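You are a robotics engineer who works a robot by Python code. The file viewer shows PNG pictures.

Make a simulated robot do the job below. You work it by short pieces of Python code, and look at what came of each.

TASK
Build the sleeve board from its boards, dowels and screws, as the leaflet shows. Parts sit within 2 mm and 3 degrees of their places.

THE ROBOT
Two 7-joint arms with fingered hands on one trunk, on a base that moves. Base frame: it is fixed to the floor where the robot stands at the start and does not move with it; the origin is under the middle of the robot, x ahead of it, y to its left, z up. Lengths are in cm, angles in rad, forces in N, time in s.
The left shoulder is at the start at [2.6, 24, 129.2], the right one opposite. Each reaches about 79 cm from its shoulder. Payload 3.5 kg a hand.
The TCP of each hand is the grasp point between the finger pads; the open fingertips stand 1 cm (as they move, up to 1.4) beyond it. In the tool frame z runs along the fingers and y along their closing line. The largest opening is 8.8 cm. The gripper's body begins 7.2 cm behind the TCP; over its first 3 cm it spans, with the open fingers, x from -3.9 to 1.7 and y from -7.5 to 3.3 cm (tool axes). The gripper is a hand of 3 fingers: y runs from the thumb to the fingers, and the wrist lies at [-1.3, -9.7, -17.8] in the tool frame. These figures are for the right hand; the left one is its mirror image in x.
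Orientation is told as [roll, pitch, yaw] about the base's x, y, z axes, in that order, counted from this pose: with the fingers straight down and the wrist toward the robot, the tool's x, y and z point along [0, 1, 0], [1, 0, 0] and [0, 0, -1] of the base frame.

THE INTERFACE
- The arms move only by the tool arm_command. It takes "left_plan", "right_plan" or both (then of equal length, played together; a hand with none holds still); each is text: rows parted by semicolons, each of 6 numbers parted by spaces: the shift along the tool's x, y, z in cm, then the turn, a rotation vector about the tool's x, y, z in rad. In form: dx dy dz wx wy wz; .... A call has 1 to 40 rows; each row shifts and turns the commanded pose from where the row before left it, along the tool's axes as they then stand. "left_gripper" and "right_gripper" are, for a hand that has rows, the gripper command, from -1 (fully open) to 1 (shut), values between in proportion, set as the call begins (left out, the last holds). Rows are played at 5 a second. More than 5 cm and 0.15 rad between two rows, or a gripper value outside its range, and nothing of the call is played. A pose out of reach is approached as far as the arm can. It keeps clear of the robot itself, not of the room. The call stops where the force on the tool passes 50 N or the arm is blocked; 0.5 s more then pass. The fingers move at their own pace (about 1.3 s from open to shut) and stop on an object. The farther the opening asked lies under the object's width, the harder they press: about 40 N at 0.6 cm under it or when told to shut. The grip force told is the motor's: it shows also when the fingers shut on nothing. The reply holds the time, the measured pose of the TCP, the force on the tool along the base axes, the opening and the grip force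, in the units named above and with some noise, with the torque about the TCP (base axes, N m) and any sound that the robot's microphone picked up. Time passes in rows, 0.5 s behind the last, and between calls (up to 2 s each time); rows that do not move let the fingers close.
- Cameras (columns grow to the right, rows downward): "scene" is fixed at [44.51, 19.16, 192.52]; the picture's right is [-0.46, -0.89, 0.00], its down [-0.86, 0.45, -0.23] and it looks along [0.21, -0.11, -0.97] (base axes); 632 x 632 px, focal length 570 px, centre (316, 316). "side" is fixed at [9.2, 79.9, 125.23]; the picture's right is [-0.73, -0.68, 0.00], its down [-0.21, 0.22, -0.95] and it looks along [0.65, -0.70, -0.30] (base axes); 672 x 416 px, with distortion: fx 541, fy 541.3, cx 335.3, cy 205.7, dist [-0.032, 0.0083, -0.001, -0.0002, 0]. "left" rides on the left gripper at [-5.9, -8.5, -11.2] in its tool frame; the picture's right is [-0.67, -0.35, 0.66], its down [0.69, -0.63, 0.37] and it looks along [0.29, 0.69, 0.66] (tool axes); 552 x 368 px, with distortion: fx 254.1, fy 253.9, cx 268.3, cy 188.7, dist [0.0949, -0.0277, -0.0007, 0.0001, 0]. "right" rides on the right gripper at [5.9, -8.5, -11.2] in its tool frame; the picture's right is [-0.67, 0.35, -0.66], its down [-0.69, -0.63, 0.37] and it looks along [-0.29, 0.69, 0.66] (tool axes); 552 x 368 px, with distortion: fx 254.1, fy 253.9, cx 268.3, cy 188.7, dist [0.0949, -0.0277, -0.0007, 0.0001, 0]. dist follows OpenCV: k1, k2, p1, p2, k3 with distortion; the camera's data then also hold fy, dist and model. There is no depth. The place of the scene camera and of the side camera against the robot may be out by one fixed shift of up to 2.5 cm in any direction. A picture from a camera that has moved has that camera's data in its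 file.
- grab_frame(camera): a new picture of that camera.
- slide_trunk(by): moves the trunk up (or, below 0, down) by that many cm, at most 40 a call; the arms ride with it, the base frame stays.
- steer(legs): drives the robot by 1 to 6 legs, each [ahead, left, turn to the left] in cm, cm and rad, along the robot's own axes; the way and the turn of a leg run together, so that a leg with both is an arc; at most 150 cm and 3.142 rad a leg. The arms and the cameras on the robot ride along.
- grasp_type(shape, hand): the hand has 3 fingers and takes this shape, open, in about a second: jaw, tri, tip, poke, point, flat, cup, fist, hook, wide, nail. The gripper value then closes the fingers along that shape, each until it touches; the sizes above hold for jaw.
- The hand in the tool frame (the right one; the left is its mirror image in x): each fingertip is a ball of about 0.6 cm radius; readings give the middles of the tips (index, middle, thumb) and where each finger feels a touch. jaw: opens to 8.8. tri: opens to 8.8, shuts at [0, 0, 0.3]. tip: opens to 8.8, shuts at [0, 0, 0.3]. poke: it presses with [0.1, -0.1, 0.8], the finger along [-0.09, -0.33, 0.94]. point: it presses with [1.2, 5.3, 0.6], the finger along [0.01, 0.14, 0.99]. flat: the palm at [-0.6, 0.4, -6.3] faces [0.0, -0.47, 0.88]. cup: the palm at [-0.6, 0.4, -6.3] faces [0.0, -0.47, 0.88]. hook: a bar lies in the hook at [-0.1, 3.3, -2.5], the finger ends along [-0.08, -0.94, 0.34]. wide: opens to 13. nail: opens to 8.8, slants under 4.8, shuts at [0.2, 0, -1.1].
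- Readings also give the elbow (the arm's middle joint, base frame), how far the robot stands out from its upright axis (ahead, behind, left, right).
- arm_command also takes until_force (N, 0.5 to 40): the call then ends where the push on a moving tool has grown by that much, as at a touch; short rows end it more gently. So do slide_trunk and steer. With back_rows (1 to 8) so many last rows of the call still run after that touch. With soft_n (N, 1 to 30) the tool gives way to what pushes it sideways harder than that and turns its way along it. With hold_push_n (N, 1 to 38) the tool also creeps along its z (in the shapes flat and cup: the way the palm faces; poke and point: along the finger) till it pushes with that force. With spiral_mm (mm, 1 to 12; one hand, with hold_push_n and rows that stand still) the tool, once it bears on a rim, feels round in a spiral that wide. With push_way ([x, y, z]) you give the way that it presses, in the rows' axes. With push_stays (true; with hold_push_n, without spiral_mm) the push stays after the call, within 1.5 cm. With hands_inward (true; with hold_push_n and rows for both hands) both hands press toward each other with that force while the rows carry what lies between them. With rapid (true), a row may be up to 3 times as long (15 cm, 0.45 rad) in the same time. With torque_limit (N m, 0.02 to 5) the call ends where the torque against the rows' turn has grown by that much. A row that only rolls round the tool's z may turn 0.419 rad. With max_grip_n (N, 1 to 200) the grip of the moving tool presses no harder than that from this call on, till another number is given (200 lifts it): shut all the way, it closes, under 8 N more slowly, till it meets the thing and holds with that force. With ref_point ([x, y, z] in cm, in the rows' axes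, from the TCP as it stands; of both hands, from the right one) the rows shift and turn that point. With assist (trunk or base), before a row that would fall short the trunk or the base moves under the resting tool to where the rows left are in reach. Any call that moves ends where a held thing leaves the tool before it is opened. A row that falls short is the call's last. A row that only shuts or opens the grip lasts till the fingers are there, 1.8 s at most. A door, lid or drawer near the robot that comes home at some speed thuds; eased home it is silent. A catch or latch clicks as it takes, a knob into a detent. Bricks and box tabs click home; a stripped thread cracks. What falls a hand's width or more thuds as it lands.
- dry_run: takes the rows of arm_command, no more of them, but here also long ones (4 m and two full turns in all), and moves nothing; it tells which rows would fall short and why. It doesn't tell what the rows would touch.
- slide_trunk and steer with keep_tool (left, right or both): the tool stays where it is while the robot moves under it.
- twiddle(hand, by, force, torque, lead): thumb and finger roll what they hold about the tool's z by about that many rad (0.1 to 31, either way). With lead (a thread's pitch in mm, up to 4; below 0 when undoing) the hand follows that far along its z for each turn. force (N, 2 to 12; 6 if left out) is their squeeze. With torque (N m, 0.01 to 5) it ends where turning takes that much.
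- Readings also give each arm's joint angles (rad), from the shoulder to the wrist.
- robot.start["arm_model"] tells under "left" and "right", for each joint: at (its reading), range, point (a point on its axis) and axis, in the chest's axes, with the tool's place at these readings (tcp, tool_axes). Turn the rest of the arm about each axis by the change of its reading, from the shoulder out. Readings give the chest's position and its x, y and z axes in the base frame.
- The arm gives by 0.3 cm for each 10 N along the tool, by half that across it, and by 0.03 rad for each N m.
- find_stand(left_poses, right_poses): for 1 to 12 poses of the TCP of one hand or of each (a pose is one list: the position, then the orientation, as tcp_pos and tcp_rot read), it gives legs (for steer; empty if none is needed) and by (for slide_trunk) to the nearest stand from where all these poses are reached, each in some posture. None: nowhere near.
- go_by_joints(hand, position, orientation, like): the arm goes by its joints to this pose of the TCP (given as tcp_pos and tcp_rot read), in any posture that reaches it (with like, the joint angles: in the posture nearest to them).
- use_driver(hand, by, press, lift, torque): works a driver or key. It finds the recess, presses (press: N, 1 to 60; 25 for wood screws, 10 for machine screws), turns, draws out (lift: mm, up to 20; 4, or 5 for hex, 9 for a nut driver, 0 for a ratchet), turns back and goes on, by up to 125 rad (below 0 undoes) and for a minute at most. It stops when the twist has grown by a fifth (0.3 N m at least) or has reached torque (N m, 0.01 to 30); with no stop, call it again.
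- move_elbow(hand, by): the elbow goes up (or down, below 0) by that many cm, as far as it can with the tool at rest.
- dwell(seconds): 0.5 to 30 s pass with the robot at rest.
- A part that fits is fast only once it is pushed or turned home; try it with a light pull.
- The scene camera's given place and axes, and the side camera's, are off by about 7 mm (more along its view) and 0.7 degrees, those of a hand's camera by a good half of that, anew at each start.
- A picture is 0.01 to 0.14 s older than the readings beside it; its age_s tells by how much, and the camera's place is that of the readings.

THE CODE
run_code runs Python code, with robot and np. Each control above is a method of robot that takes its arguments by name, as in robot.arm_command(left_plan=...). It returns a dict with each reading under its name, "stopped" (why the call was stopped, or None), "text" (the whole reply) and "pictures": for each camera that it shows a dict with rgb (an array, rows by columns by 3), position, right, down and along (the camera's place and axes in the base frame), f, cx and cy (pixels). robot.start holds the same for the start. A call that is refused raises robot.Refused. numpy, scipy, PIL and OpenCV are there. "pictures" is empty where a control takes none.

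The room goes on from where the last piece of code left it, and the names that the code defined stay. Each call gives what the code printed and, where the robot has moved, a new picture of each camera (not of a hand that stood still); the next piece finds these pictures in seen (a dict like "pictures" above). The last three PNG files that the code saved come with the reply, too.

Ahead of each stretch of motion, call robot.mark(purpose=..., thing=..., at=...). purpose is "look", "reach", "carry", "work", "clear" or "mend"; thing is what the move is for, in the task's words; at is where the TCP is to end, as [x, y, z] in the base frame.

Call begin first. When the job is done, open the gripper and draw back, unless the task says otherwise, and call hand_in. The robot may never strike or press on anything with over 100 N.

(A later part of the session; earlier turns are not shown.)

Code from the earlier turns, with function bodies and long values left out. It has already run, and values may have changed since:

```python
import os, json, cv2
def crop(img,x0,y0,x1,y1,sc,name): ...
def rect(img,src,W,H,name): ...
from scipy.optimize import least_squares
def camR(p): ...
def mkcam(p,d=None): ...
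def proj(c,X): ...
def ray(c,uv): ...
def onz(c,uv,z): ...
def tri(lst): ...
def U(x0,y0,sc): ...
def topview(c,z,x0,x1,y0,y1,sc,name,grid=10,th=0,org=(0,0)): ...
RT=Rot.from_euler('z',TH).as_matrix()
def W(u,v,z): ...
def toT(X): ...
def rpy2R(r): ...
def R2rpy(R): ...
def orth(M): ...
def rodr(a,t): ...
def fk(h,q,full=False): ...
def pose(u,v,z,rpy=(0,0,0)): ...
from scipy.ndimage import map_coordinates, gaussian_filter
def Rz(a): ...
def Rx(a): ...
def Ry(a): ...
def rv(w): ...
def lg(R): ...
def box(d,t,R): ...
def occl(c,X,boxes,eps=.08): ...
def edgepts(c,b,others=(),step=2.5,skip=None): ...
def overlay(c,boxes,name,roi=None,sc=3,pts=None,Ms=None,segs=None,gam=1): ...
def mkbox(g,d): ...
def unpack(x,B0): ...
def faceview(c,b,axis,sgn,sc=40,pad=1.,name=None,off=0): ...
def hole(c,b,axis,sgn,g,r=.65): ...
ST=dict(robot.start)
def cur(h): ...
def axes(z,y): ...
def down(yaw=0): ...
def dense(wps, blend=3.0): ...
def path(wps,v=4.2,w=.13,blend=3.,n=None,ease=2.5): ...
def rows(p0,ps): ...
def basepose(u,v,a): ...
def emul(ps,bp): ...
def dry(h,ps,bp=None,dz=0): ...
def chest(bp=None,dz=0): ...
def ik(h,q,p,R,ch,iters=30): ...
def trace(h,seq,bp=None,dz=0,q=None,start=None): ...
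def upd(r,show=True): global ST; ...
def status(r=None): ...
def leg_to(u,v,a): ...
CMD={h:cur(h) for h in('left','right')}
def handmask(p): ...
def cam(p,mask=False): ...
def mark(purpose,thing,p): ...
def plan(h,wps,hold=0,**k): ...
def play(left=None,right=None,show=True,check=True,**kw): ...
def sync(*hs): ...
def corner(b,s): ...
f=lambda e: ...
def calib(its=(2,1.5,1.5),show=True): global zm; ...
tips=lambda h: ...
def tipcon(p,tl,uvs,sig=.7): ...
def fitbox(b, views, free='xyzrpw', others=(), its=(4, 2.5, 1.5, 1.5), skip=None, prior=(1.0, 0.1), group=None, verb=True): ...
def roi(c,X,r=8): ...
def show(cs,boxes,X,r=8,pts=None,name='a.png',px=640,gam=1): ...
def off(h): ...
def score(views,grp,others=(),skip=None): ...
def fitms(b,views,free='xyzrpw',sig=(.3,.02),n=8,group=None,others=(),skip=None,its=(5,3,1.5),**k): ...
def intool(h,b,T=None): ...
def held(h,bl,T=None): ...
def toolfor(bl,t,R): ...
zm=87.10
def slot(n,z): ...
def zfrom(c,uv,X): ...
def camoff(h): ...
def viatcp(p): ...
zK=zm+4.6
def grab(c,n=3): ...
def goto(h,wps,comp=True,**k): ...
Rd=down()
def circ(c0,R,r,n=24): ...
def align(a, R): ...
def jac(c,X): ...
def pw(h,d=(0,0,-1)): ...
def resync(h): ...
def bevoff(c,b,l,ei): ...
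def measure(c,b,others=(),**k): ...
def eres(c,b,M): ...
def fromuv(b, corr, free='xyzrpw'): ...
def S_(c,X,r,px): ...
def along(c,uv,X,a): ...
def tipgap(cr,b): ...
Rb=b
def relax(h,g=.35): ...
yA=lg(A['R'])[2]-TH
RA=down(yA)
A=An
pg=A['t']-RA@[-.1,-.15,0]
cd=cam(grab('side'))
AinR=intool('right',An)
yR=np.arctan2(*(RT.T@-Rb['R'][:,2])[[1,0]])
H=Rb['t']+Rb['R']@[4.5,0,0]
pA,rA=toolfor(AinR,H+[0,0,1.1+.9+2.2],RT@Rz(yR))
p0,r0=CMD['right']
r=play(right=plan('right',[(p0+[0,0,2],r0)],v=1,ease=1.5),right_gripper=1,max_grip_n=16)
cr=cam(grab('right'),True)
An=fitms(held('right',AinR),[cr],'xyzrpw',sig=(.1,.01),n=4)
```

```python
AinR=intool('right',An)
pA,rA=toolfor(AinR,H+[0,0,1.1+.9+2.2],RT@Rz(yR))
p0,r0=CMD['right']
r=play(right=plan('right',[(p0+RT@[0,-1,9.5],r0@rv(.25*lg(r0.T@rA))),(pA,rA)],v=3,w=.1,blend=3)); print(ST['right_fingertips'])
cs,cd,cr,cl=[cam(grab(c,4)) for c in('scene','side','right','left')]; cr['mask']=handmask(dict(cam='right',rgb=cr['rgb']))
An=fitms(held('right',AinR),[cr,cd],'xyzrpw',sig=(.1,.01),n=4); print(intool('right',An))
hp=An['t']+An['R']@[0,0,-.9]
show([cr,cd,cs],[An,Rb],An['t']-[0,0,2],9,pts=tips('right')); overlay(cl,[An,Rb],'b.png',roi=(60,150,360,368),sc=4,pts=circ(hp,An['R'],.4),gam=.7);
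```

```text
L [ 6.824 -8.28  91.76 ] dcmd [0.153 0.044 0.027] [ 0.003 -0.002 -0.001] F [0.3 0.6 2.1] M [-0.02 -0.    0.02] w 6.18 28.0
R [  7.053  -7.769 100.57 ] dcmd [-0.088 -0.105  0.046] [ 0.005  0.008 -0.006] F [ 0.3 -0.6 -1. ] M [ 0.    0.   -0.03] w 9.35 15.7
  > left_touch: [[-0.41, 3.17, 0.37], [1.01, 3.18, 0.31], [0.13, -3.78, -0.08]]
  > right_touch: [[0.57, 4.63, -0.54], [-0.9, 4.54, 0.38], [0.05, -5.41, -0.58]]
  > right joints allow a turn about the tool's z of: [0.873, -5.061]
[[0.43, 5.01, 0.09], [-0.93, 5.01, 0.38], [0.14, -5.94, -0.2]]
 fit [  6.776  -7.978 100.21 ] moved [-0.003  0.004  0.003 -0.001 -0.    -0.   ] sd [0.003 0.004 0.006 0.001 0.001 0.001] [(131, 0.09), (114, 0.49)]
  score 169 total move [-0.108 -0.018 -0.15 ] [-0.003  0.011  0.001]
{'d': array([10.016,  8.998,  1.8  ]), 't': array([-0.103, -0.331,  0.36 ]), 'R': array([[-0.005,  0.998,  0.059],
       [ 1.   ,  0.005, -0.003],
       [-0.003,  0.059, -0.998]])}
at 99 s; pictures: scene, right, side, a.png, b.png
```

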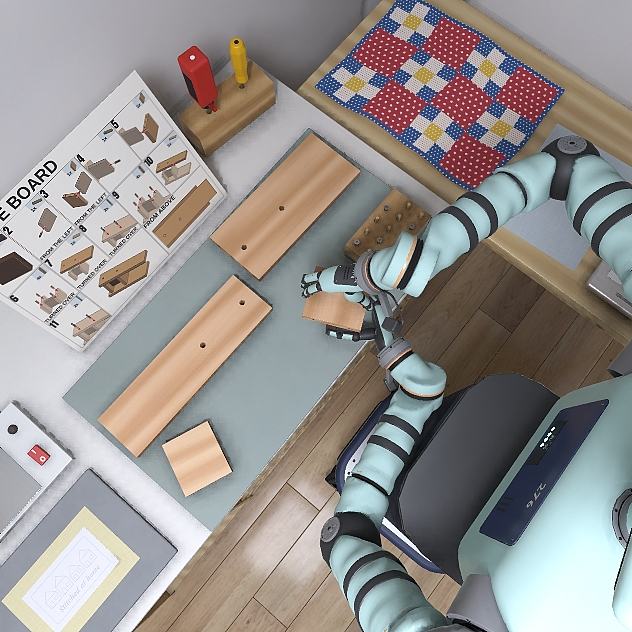

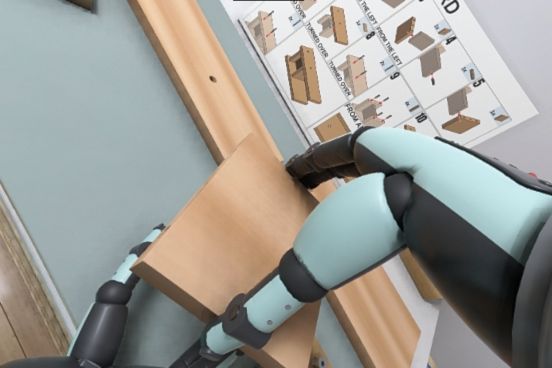

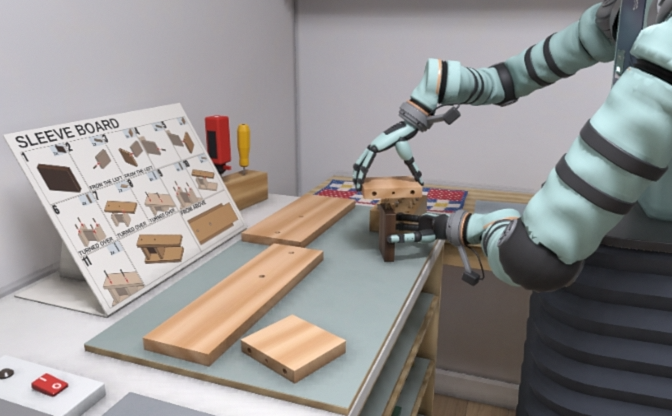

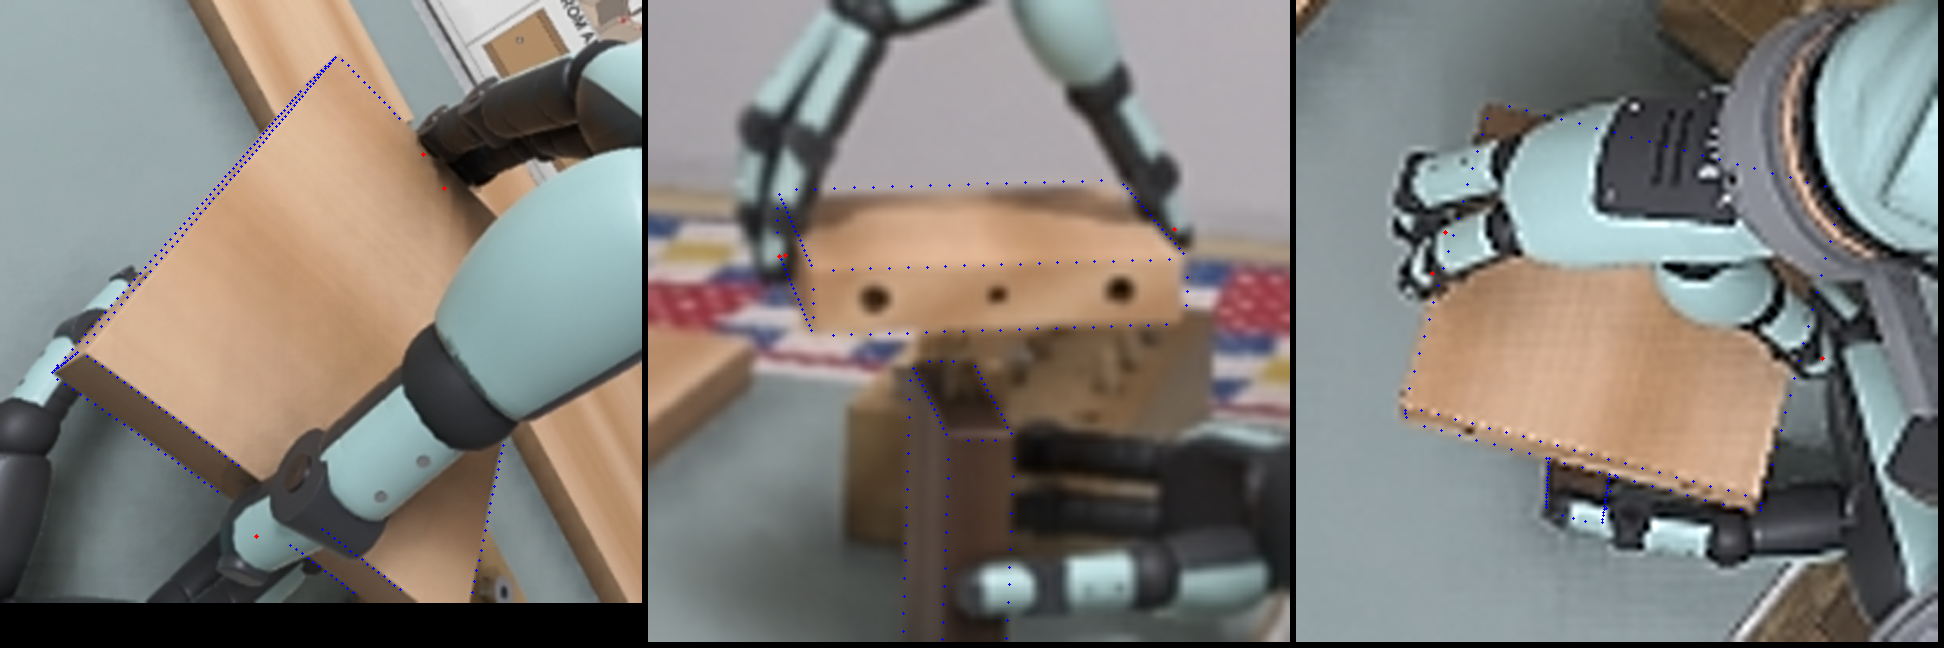

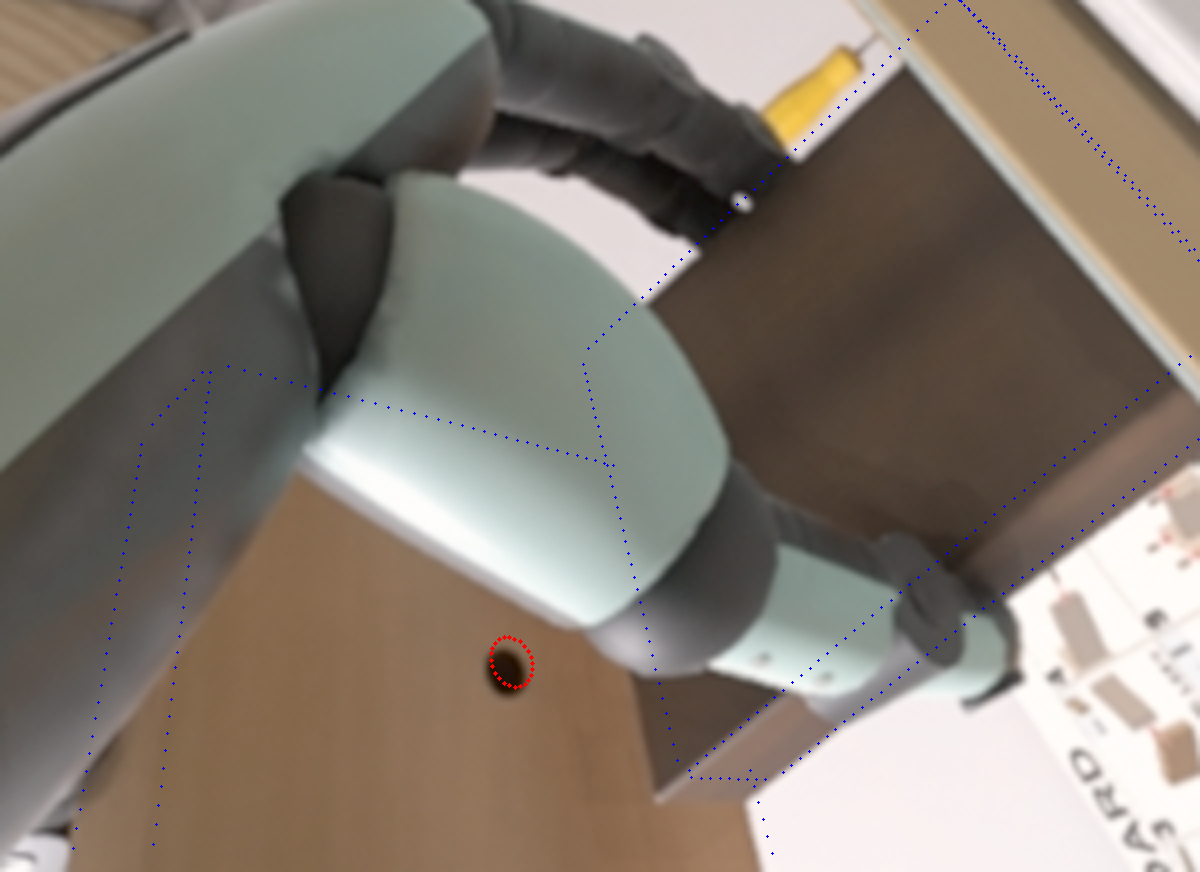

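```python
def shiftcam(c,e):
    d=dict(c); d['t']=c['t']+RT@e[:3]; M=rv(RT@e[3:]); d['R']=M@c['R']; return d
def multifit(bodies,views,its=(4,2.5,1.5,1.5),pts=(),others=(),skip=None,verb=True,e0=None):
    # bodies: (frame box, [boxes], sigma6); views carry 'sig' for their own pose; pts: (view index, body index, world point at start, pixel, sigma)
    nb=len(bodies); nv=len(views)
    for c in views:
        if 'fimg' not in c: c['fimg']=gaussian_filter(c['rgb'].astype(np.float32),(.6,.6,0))
    sg=np.concatenate([np.array(s,float) for _,_,s in bodies]+[np.r_[[c.get('sig',(.04,.0005))[0]]*3,[c.get('sig',(.04,.0005))[1]]*3] for c in views])
    def unp(x):
        y=(x*sg).reshape(-1,6); G=[];F=[]
        for (f,gs,_),yy in zip(bodies,y):
            M=rv(RT@yy[3:]); F.append((lambda X,f=f,M=M,yy=yy:f['t']+M@(X-f['t'])+RT@yy[:3],M))
            G.append([dict(g,t=F[-1][0](g['t']),R=M@g['R']) for g in [f]+list(gs)])
        return G,F,[shiftcam(c,e) for c,e in zip(views,y[nb:])]
    x=np.zeros(6*(nb+nv))
    for rg in ([None] if pts else [])+list(its):
        G,F,Cs=unp(x); allb=[g for gs in G for g in gs[1:]]+list(others)
        MM=[(i,j,k,measure(c,g,allb,rng=rg*c.get('rs',1),skip=skip)) for i,c in enumerate(Cs) for j,gs in enumerate(G) for k,g in enumerate(gs) if k>0] if rg else []
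        MM=[t for t in MM if len(t[3]['w'])]
        def res(x):
            G,F,Cs=unp(x); r=[np.zeros(0)]
            if rg:
                e=np.concatenate([eres(Cs[i],G[j][k],M)*Cs[i].get('w',1)/(.15*rg) for i,j,k,M in MM]); r=[.5*np.sign(e)*np.sqrt(np.log1p(e*e))]
            for i,j,X,uv,s in pts: r.append((proj(Cs[i],F[j][0](X))[0]-uv)/s)
            return np.concatenate(r+[x])
        so=least_squares(res,x,max_nfev=15); x=so.x
    G,F,Cs=unp(x); y=(x*sg).reshape(-1,6)
    if verb:
        for j in range(nb): print(' body',j,toT(G[j][0]['t']),'moved',y[j])
        for i in range(nv): print(' view',i,y[nb+i],[(j,k-1,len(M['w']),round(float(np.median(np.abs(eres(Cs[i],G[j][k],M)))),2)) for ii,j,k,M in MM if ii==i])
    return G,Cs
HS=(.12,.004)
def polymask(c,polys):
    mk=np.zeros(c['rgb'].shape[:2],np.uint8); cv2.fillPoly(mk,[np.array(p,np.int32) for p in polys],1) if polys else None; return mk>0
def hmask(h,c): return handmask(dict(cam=h,rgb=c['rgb']))
cl['mask']=polymask(cl,[[(0,140),(190,140),(262,185),(245,222),(222,222),(245,262),(325,290),(325,330),(205,322),(132,268),(70,368),(0,368)],[(262,140),(400,280),(552,368),(552,0),(150,0)]]); cl['sig']=(.2,.006); cr['sig']=HS
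Rb=box([9,7,1.8],Rb['t']*[1,1,0]+[0,0,zm+4.5],RT@Rz(yR)@Ry(-np.pi/2)); An['d']=np.array([10,9,1.8])
ul=U(60,150,4)
pts_=[(0,1,An['t']+An['R']@[0,0,-.9],ul(507,672),.3),(0,0,Rb['t']+Rb['R']@[4.47,3.47,.87],ul(657,800),.7)]
G,Cs=multifit([(Rb,[Rb],[.2,.2,.03,.006,.006,.02]),(An,[An],[.3,.3,.3,.02,.02,.02])],[cl,cr,cd,cs],pts=pts_)
Rb,An=G[0][0],G[1][0]
def rel(Rb,An): 
    h=An['t']+An['R']@[0,0,-.9]; t=Rb['t']+Rb['R']@[4.5,0,0]; print('post hole - rail top',(h-t)@RT,'turn',lg(An['R']@(Rb['R']@Ry(np.pi/2)).T)@RT); return h-t
rel(Rb,An)
show(Cs[1:],[An,Rb],An['t']-[0,0,2],9); overlay(Cs[0],[An,Rb],'b.png',roi=(60,150,360,368),sc=4,pts=circ(An['t']+An['R']@[0,0,-.9],An['R'],.4),gam=.7);
```

```text
body 0 [ 6.983 -7.811 91.627] moved [-0.017  0.11   0.013  0.005 -0.     0.008]
 body 1 [  6.878  -7.904 100.15 ] moved [ 0.101  0.074 -0.06   0.014  0.006  0.004]
 view 0 [ 0.021 -0.019 -0.163 -0.005  0.006 -0.002] [(0, 0, 97, 0.13), (1, 0, 9, 0.34)]
 view 1 [ 0.161  0.073 -0.111 -0.     0.002 -0.001] [(1, 0, 185, 0.09)]
 view 2 [-0.008 -0.003 -0.001 -0.    -0.    -0.   ] [(0, 0, 102, 0.1), (1, 0, 116, 0.19)]
 view 3 [-0.012 -0.01  -0.003 -0.     0.    -0.   ] [(0, 0, 23, 0.14), (1, 0, 57, 0.16)]
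post hole - rail top [-0.126 -0.056  3.124] turn [ 0.011  0.025 -0.01 ]
at 99 s; pictures: a.png, b.png
```

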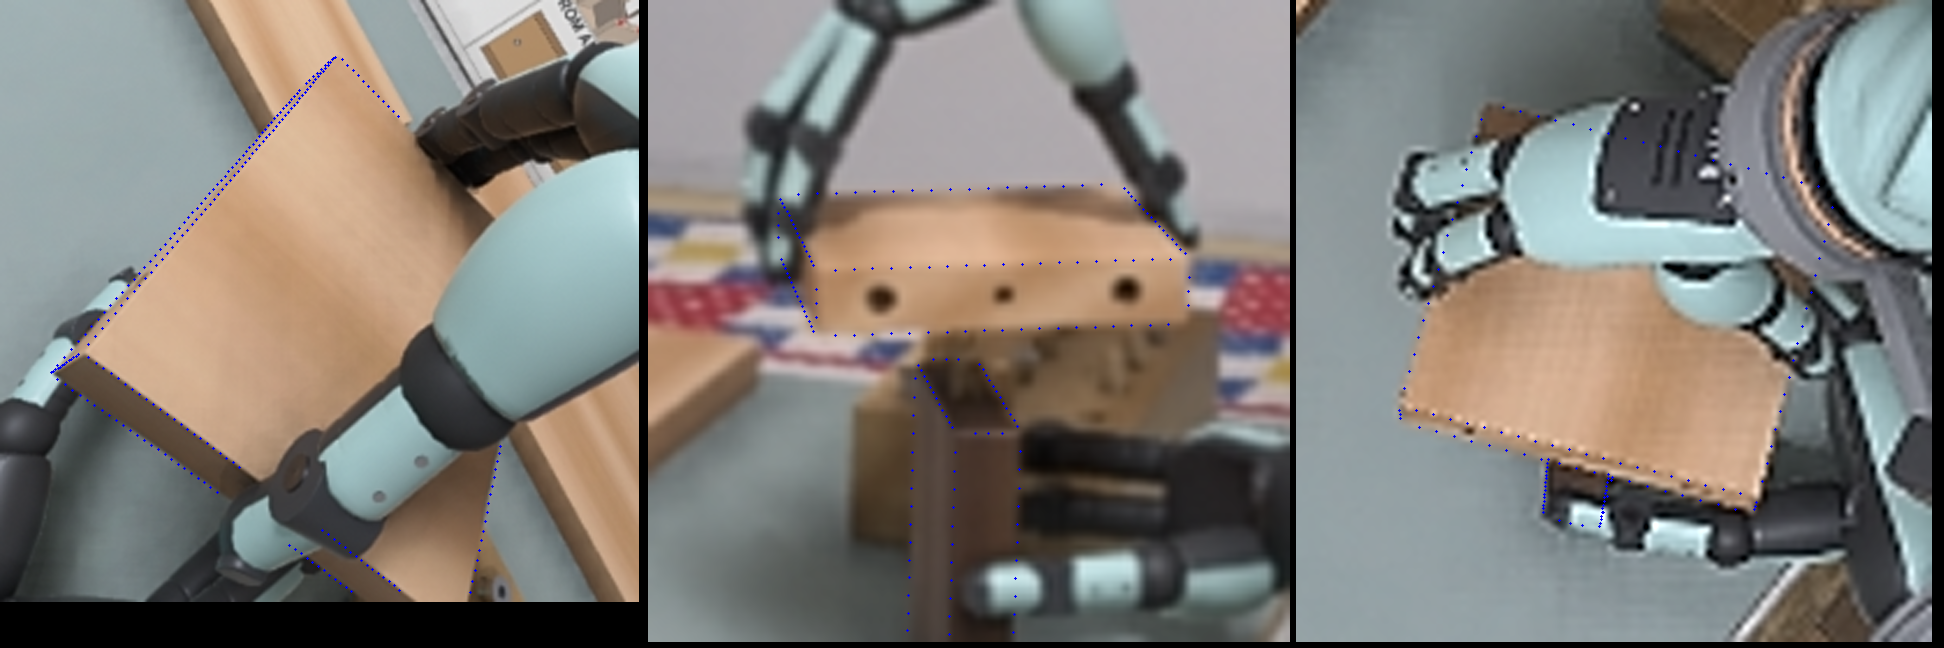

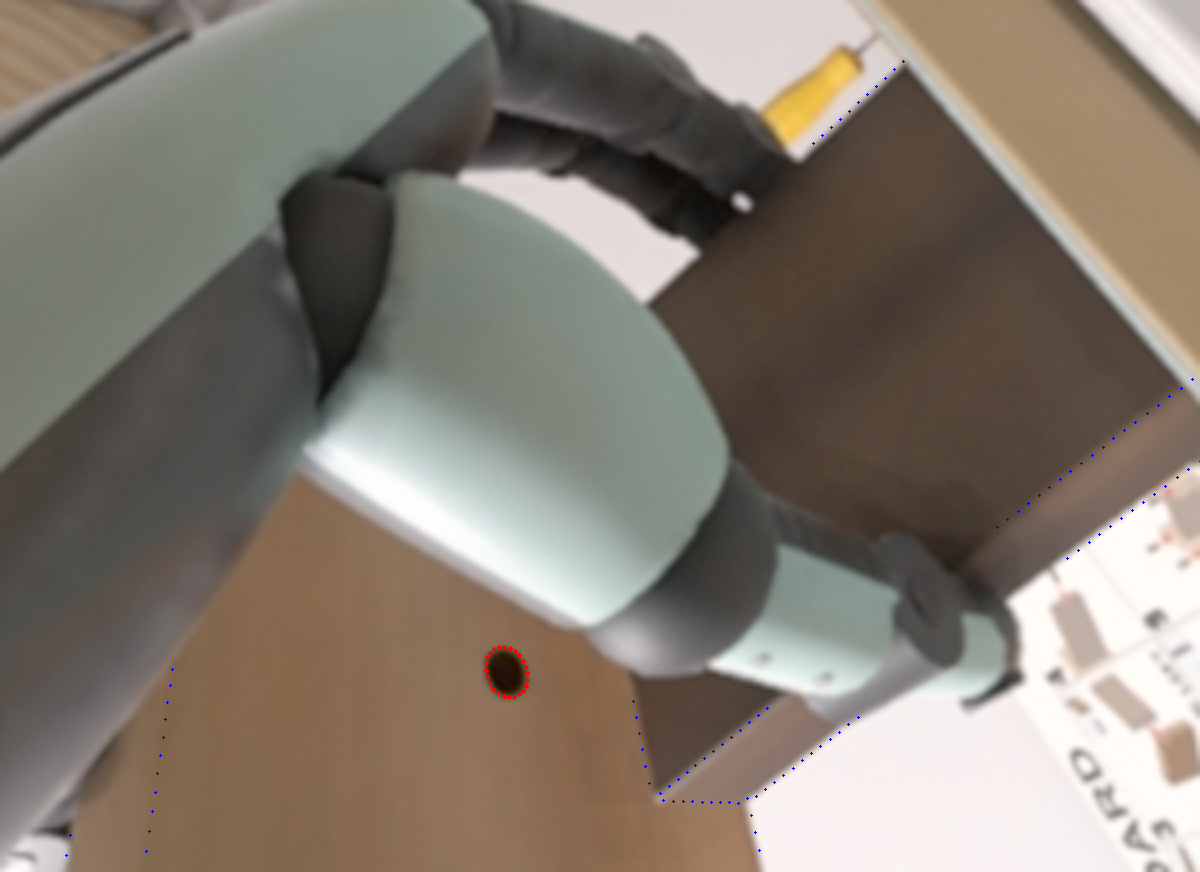

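```python
def corr(h,b,t,R):
    # commanded pose that takes the held body b to (t,R)
    M=R@b['R'].T; p,r_=CMD[h]; return t+M@(p-b['t']),M@r_
H=Rb['t']+Rb['R']@[4.5,0,0]; RAt=Rb['R']@Ry(np.pi/2)
w1=corr('right',An,H+[0,0,.9+1.1+.5],RAt); w2=corr('right',An,H+[0,0,.9+.1],RAt)
zc0=cur('right')[0][2]-(An['t'][2]-.9-H[2])
mark('work','first post onto the dowel',w2[0])
play(right=plan('right',[w1],n=3),show=False)
r=play(right=plan('right',[w2],v=.2,ease=1),until_force=7); print('gap',cur('right')[0][2]-zc0)
if r['stopped']: resync('right')
def look2(Rb,An,masks=True):
    cs,cd,cr,cl=[cam(grab(c,3)) for c in('scene','side','right','left')]; cr['mask']=hmask('right',cr); cr['sig']=HS; cl['mask']=ML; cl['sig']=(.2,.006)
    G,Cs=multifit([(Rb,[Rb],[.2,.2,.03,.02,.02,.02]),(An,[An],[.3,.3,.3,.03,.03,.03])],[shiftcam(cl,np.array([0,0,-.16,-.005,.006,0])),cr,cd,cs],its=(5,3,1.5,1.5))
    rel(G[0][0],G[1][0]); show(Cs[:3],[G[0][0],G[1][0]],H,7,gam=.8); return G[0][0],G[1][0]
ML=cl['mask']
Rb,An=look2(Rb,box(An['d'],H+[0,0,.9+cur('right')[0][2]-zc0],RAt))
```

```text
STOPPED: stopped in row 8 (right hand): the force on the tool changed by as much as was asked; the commanded pose now lies on the row's line, as far along as the tool got
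L [ 6.811 -8.285 91.76 ] dcmd [0.14  0.039 0.027] [ 0.001 -0.002 -0.002] F [-0.8 -0.2  2.5] M [-0.04 -0.01  0.01] w 6.2 27.9
R [ 7.159 -7.596 97.88 ] dcmd [-0.074 -0.01   0.376] [ 0.003  0.003 -0.006] F [0.9 0.8 0.2] M [ 0.03 -0.01  0.01] w 9.31 16.3
  > left_touch: [[-0.41, 3.19, 0.28], [1.03, 3.27, 0.28], [0.13, -3.82, -0.08]]
  > right_touch: [[0.6, 4.5, -0.46], [-0.9, 4.51, 0.43], [0.14, -5.37, -0.56]]
  > right joints allow a turn about the tool's z of: [1.047, -5.061]
  > stopped in row 8 (right hand): the force on the tool changed by as much as was asked; the commanded pose now lies on the row's line, as far along as the tool got
gap 0.43350205871010417
 body 0 [ 7.    -7.777 91.628] moved [ 0.017  0.033  0.001 -0.005 -0.005  0.002]
 body 1 [ 6.943 -7.813 97.584] moved [-0.039  0.021  0.124 -0.008 -0.003 -0.002]
 view 0 [ 0.063 -0.001  0.041  0.002  0.001  0.   ] [(0, 0, 88, 0.17), (1, 0, 33, 0.08)]
 view 1 [ 0.129  0.037  0.025 -0.003  0.002 -0.   ] [(1, 0, 183, 0.08)]
 view 2 [-0.001 -0.001 -0.007  0.     0.     0.   ] [(0, 0, 62, 0.14), (1, 0, 125, 0.17)]
 view 3 [-0.016 -0.004 -0.002 -0.     0.    -0.   ] [(0, 0, 15, 0.39), (1, 0, 52, 0.16)]
post hole - rail top [-0.029 -0.037  0.556] turn [-0.003  0.002 -0.003]
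at 103 s; pictures: scene, right, side, a.png
```

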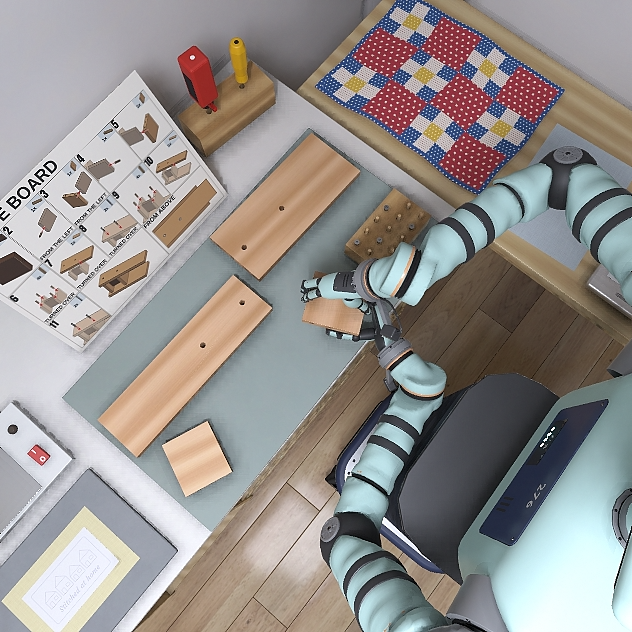

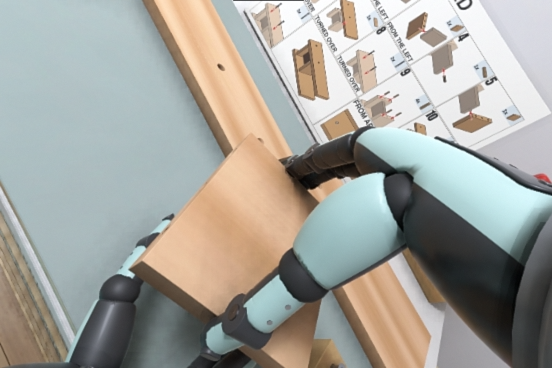

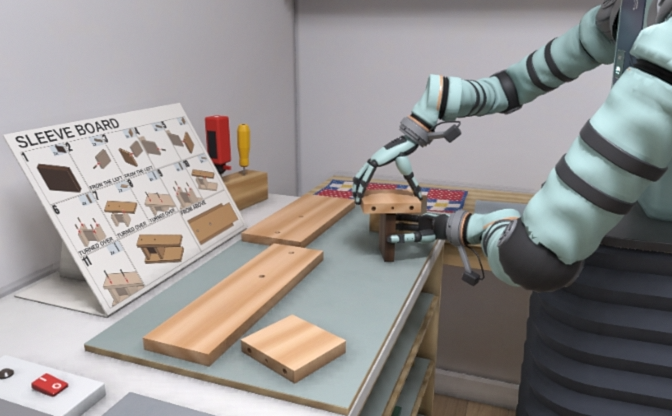

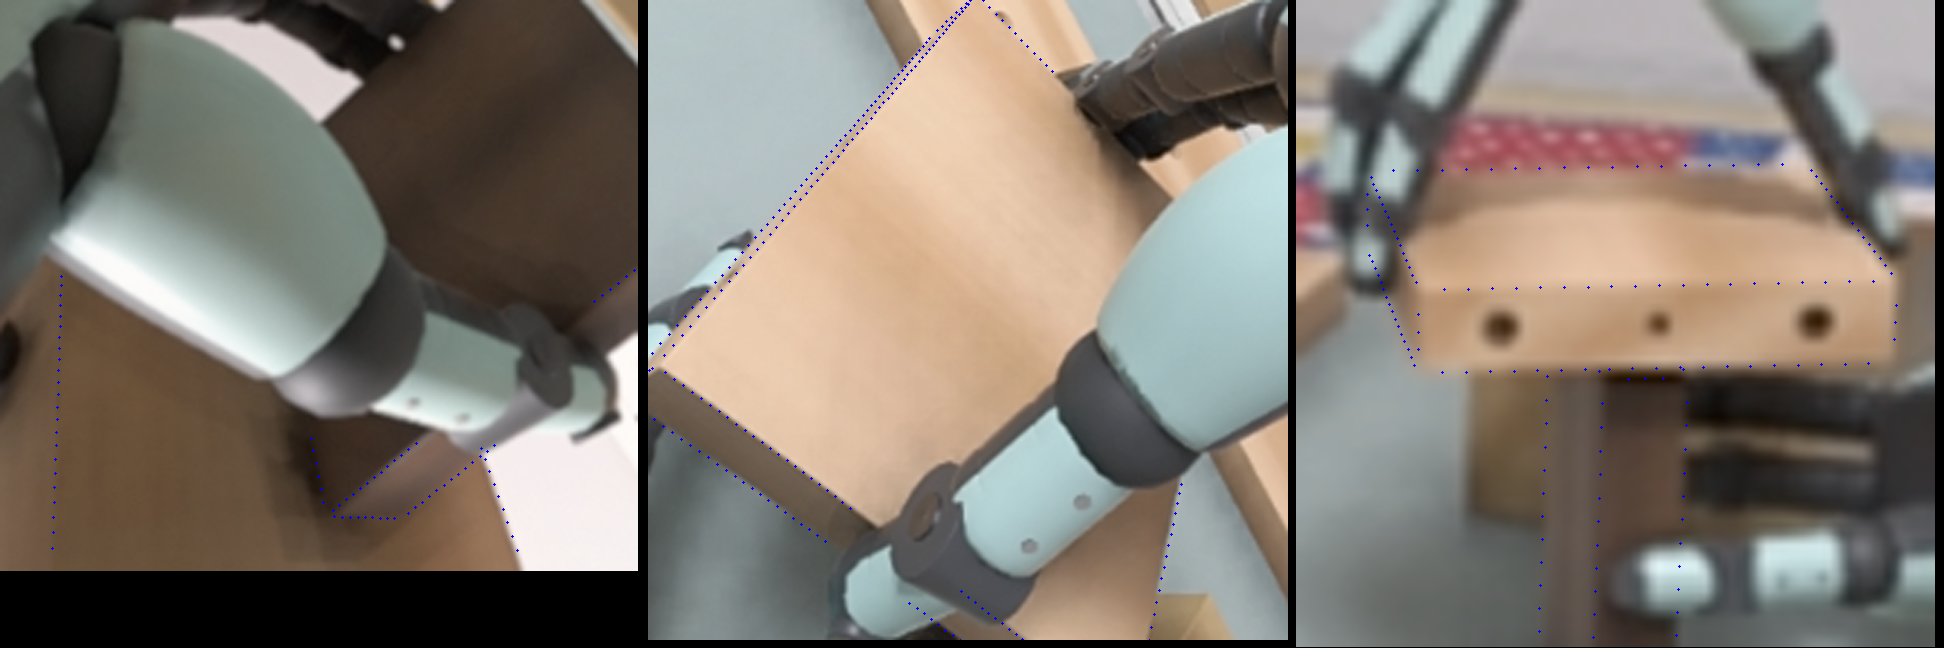

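```python
zc0=cur('right')[0][2]-.556
r=play(right=[CMD['right']]*9,right_gripper=1,max_grip_n=22,hold_push_n=24,push_way=pw('right')); print('gap',cur('right')[0][2]-zc0,ST['right_fingertips'],ST['right_mean force'])
def afterpush(h,k=.042):
    p,R=CMD[h]; p=p.copy(); p[2]=cur(h)[0][2]-k*ST[h+'_mean force'][2]; CMD[h]=(p,R)
afterpush('right')
Rb,An=look2(Rb,box(An['d'],H+[0,0,.9+.1],RAt))
```

```text
L [ 6.774 -8.27  91.77 ] dcmd [0.103 0.055 0.037] [ 0.002 -0.004 -0.002] F [ 2.4 -0.9  0.5] M [-0.06 -0.03 -0.02] w 6.2 28.1
R [ 7.094 -7.645 97.08 ] dcmd [-0.138 -0.058 -0.8  ] [ 0.002  0.009 -0.002] F [-3.3 -1.8 22.5] M [-0.16  0.42  0.1 ] w 9.33 22.1
  > left_touch: [[-0.42, 3.17, 0.35], [1.05, 3.19, 0.27], [0.11, -3.86, -0.03]]
  > right_touch: [[0.49, 4.79, -0.67], [-0.87, 4.66, 0.3], [0.14, -5.27, -0.74]]
  > right joints allow a turn about the tool's z of: [1.396, -4.887]
gap -0.24399999999999977 [[0.46, 4.99, 0.09], [-0.83, 5.01, 0.25], [0.17, -5.8, -0.25]] [-2.09, -0.29, 16.67]
 body 0 [ 6.99  -7.768 91.631] moved [-0.01   0.009  0.003 -0.006  0.    -0.   ]
 body 1 [ 6.887 -7.739 96.995] moved [-0.094  0.095 -0.131 -0.009 -0.006 -0.007]
 view 0 [ 0.064 -0.011  0.026  0.002  0.001  0.   ] [(0, 0, 90, 0.17), (1, 0, 27, 0.11)]
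 view 1 [ 0.108  0.095 -0.012 -0.003  0.003 -0.   ] [(1, 0, 150, 0.07)]
 view 2 [-0.005 -0.005 -0.003  0.     0.    -0.   ] [(0, 0, 60, 0.15), (1, 0, 122, 0.14)]
 view 3 [-0.007 -0.007  0.    -0.     0.    -0.   ] [(0, 0, 19, 0.4), (1, 0, 51, 0.13)]
post hole - rail top [-0.073 -0.001 -0.035] turn [ 0.003 -0.001 -0.008]
at 105 s; pictures: scene, right, side, a.png
```

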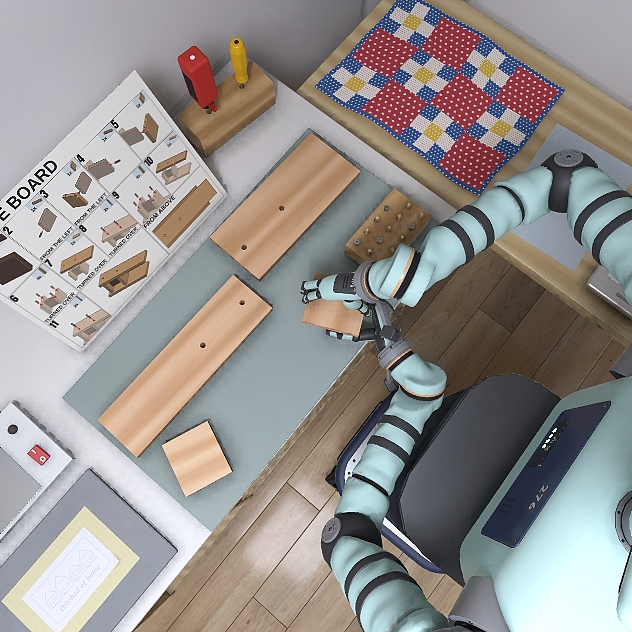

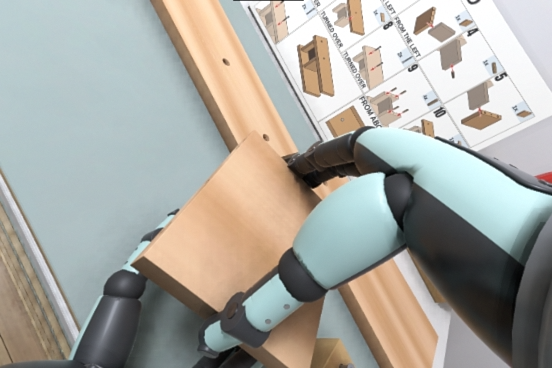

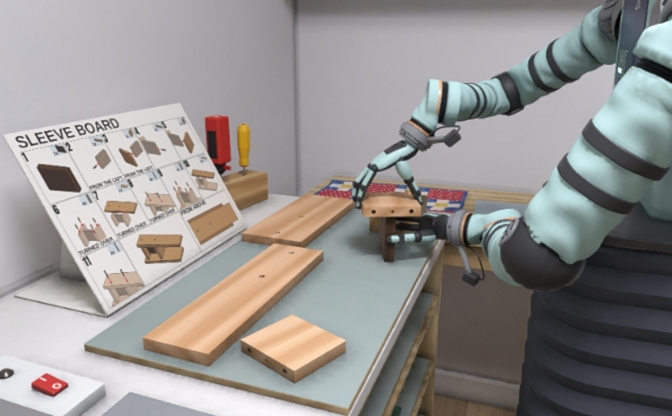

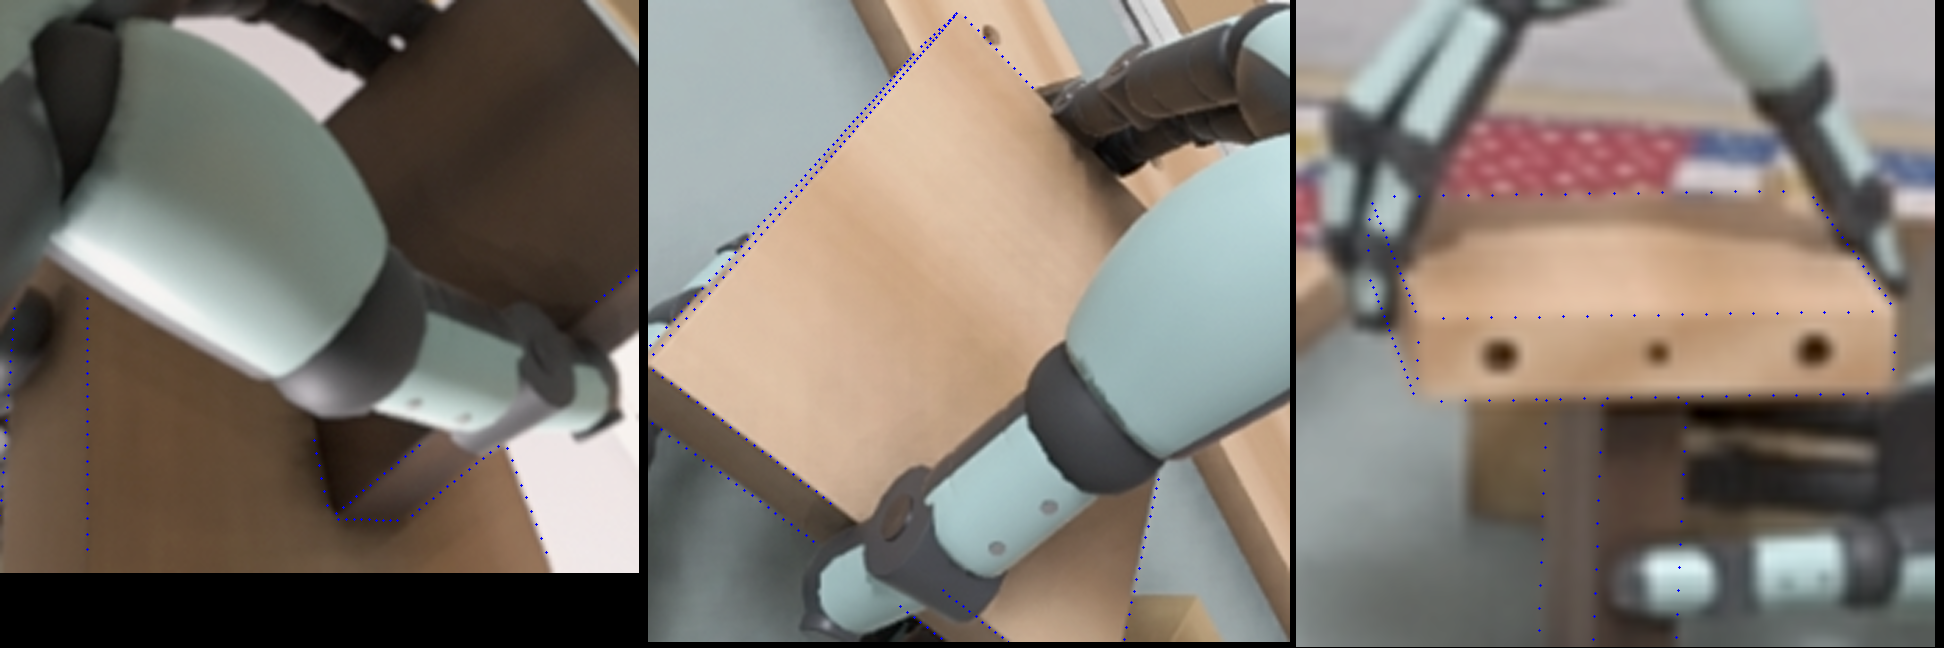

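```python
p0,r0=CMD['right']; zt=cur('right')[0][2]+.55
r=play(right=plan('right',[(np.r_[p0[:2],zt],r0)],v=.35,ease=1,hold=2)); print(ST['right_mean force'],ST['left_mean force'])
Rb2,An2=look2(Rb,An)
```

```text
L [ 6.858 -8.251 91.64 ] dcmd [ 0.187  0.073 -0.093] [-0.001 -0.002 -0.004] F [2.5 2.6 0.9] M [-0.08 -0.04 -0.1 ] w 6.2 28.1
R [ 6.963 -7.698 97.46 ] dcmd [-0.269 -0.111 -0.17 ] [-0.001  0.011 -0.004] F [-2.9 -1.6 -2.3] M [-0.09  0.28  0.08] w 9.21 21.6
  > left_touch: [[-0.44, 3.21, 0.27], [0.94, 3.18, 0.36], [0.08, -3.76, -0.02]]
  > right_touch: [[0.48, 4.81, -0.5], [-0.89, 4.81, 0.31], [0.26, -5.15, -0.41]]
  > right joints allow a turn about the tool's z of: [1.047, -5.061]
[-2.46, -2.89, -2.27] [1.38, 2.08, 1.35]
 body 0 [ 7.119 -7.751 91.639] moved [ 0.129  0.018  0.008  0.005 -0.008 -0.008]
 body 1 [ 6.97  -7.808 96.985] moved [ 0.082 -0.07  -0.011  0.005 -0.011 -0.013]
 view 0 [ 0.086 -0.029  0.089  0.003 -0.001  0.001] [(0, 0, 94, 0.17), (1, 0, 28, 0.2)]
 view 1 [ 0.197  0.024 -0.109 -0.004  0.002 -0.   ] [(1, 0, 147, 0.08)]
 view 2 [-0.013 -0.002 -0.005  0.     0.    -0.   ] [(0, 0, 59, 0.1), (1, 0, 120, 0.16)]
 view 3 [-0.019  0.001 -0.002  0.     0.    -0.   ] [(0, 0, 13, 0.25), (1, 0, 56, 0.15)]
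post hole - rail top [-0.071 -0.06  -0.054] turn [ 0.002 -0.004 -0.013]
at 106 s; pictures: scene, right, side, a.png
```

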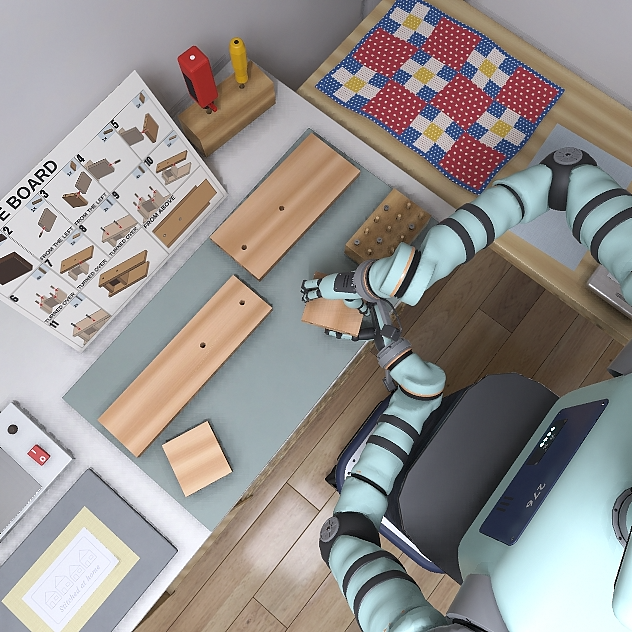

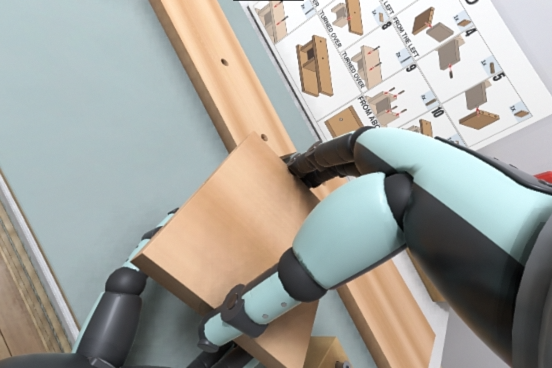

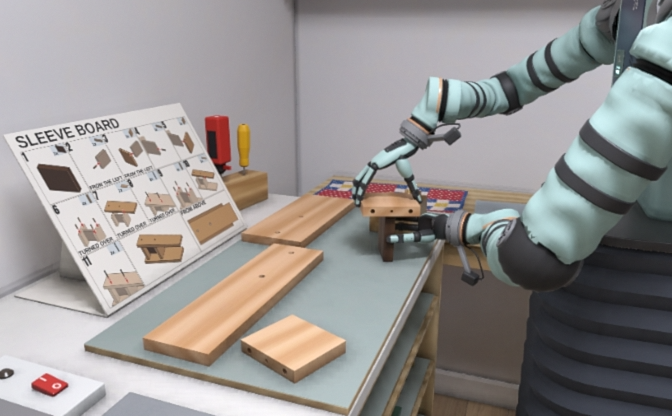

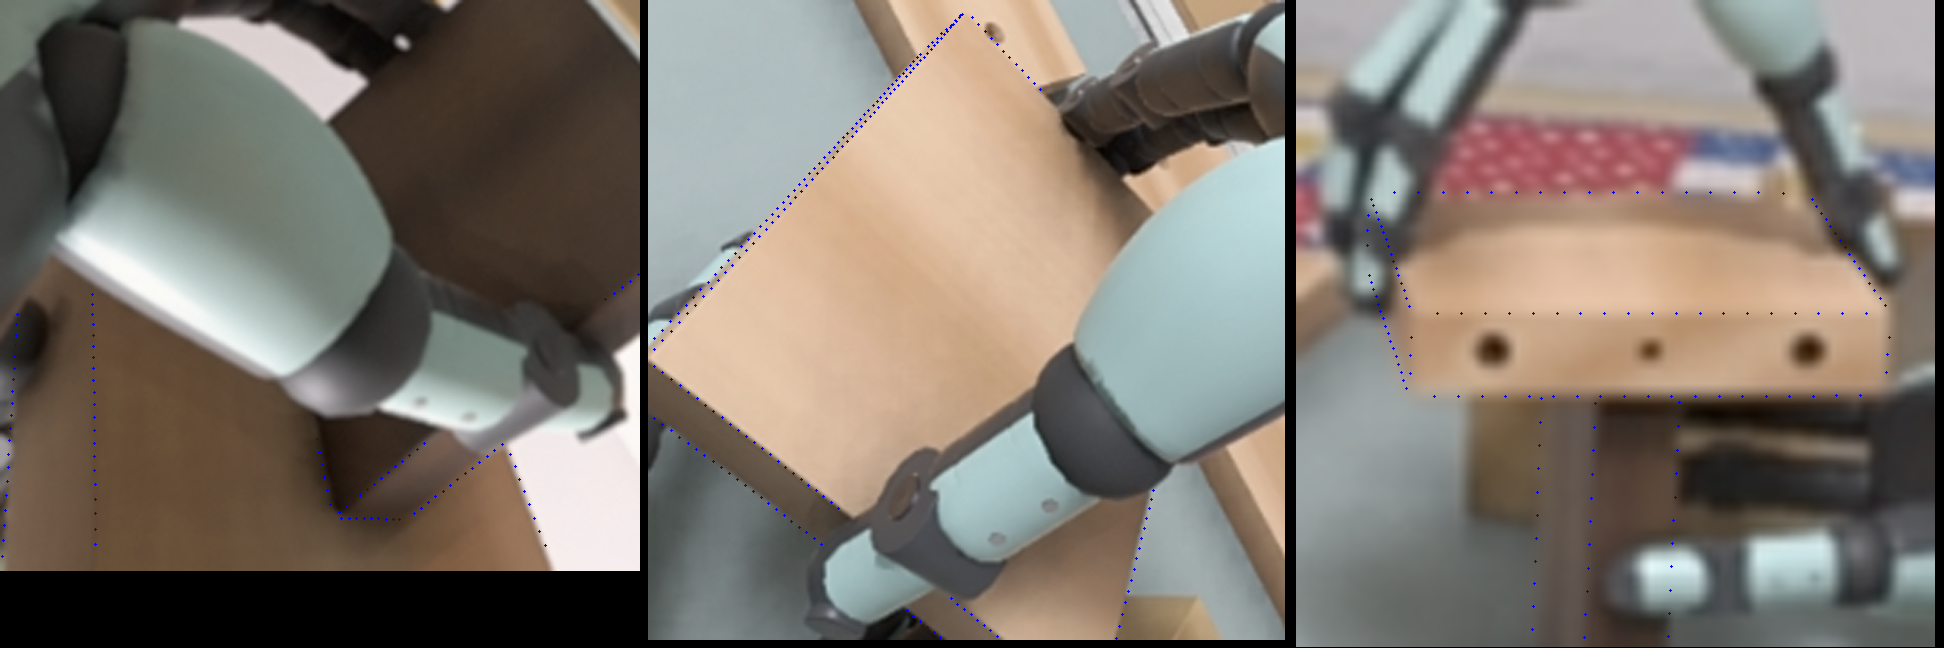

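```python
mark('clear','first post',slot('d1',zK+6))
p0,r0=CMD['right']
play(right=[(p0+[0,0,-.15],r0)],right_gripper=-.8,show=False)
r=play(right=plan('right',[(p0+[0,0,4],r0),(slot('d1',101.5)+RT@[0,-2,0],Rd)],v=3.5,blend=3)); relax('right',.6); relax('left')
r=upd(robot.grasp_type(shape='tip',hand='right'),False)
cs,cd,cr,cl=[cam(grab(c,3)) for c in('scene','side','right','left')]; cr['mask']=hmask('right',cr); cr['sig']=HS; cl['mask']=ML; cl['sig']=(.2,.006)
G,Cs=multifit([(Rb2,[Rb2],[.2,.2,.03,.02,.02,.02]),(An2,[An2],[.3,.3,.1,.03,.03,.03])],[cl,cr,cd,cs],its=(5,3,1.5,1.5))
Rb,An=G[0][0],G[1][0]; rel(Rb,An); show(Cs[1:],[Rb,An],H,8,gam=.8)
RinL=intool('left',Rb); print(RinL)
```

```text
L [ 6.793 -8.278 91.62 ] dcmd [ 0.121  0.047 -0.113] [ 0.001 -0.001  0.001] F [0.4 0.8 1.4] M [-0.11 -0.03  0.04] w 6.25 28.0
R [  8.932 -22.542 101.31 ] dcmd [-0.148  0.036 -0.19 ] [0.006 0.001 0.003] F [ 0.9 -0.1  0.5] M [-0.03 -0.03  0.  ] w 11.68 0.0
  > left_touch: [[-0.42, 3.25, 0.29], [1.09, 3.17, 0.31], [0.25, -3.75, -0.05]]
  > right joints allow a turn about the tool's z of: [0.873, -5.236]
 body 0 [ 7.002 -7.832 91.638] moved [-0.117 -0.081 -0.001  0.008  0.011  0.004]
 body 1 [ 6.973 -7.85  97.053] moved [ 0.003 -0.041  0.068  0.001  0.024  0.003]
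 view 0 [ 0.037  0.025 -0.157  0.002  0.003 -0.002] [(0, 0, 93, 0.12), (1, 0, 56, 0.07)]
 view 1 [ 0.146  0.115 -0.016 -0.001  0.    -0.002] [(1, 0, 46, 0.17)]
 view 2 [-0.002 -0.004  0.001 -0.    -0.     0.   ] [(0, 0, 62, 0.16), (1, 0, 133, 0.14)]
 view 3 [-0.012 -0.006 -0.001 -0.     0.    -0.   ] [(0, 0, 13, 0.34), (1, 0, 70, 0.05)]
post hole - rail top [-0.024  0.016  0.015] turn [-0.004  0.009 -0.015]
{'d': array([9. , 7. , 1.8]), 't': array([ 0.013, -0.376,  0.362]), 'R': array([[ 0.996, -0.005, -0.083],
       [-0.004, -1.   ,  0.022],
       [-0.084, -0.021, -0.996]])}
at 110 s; pictures: scene, right, side, a.png
```

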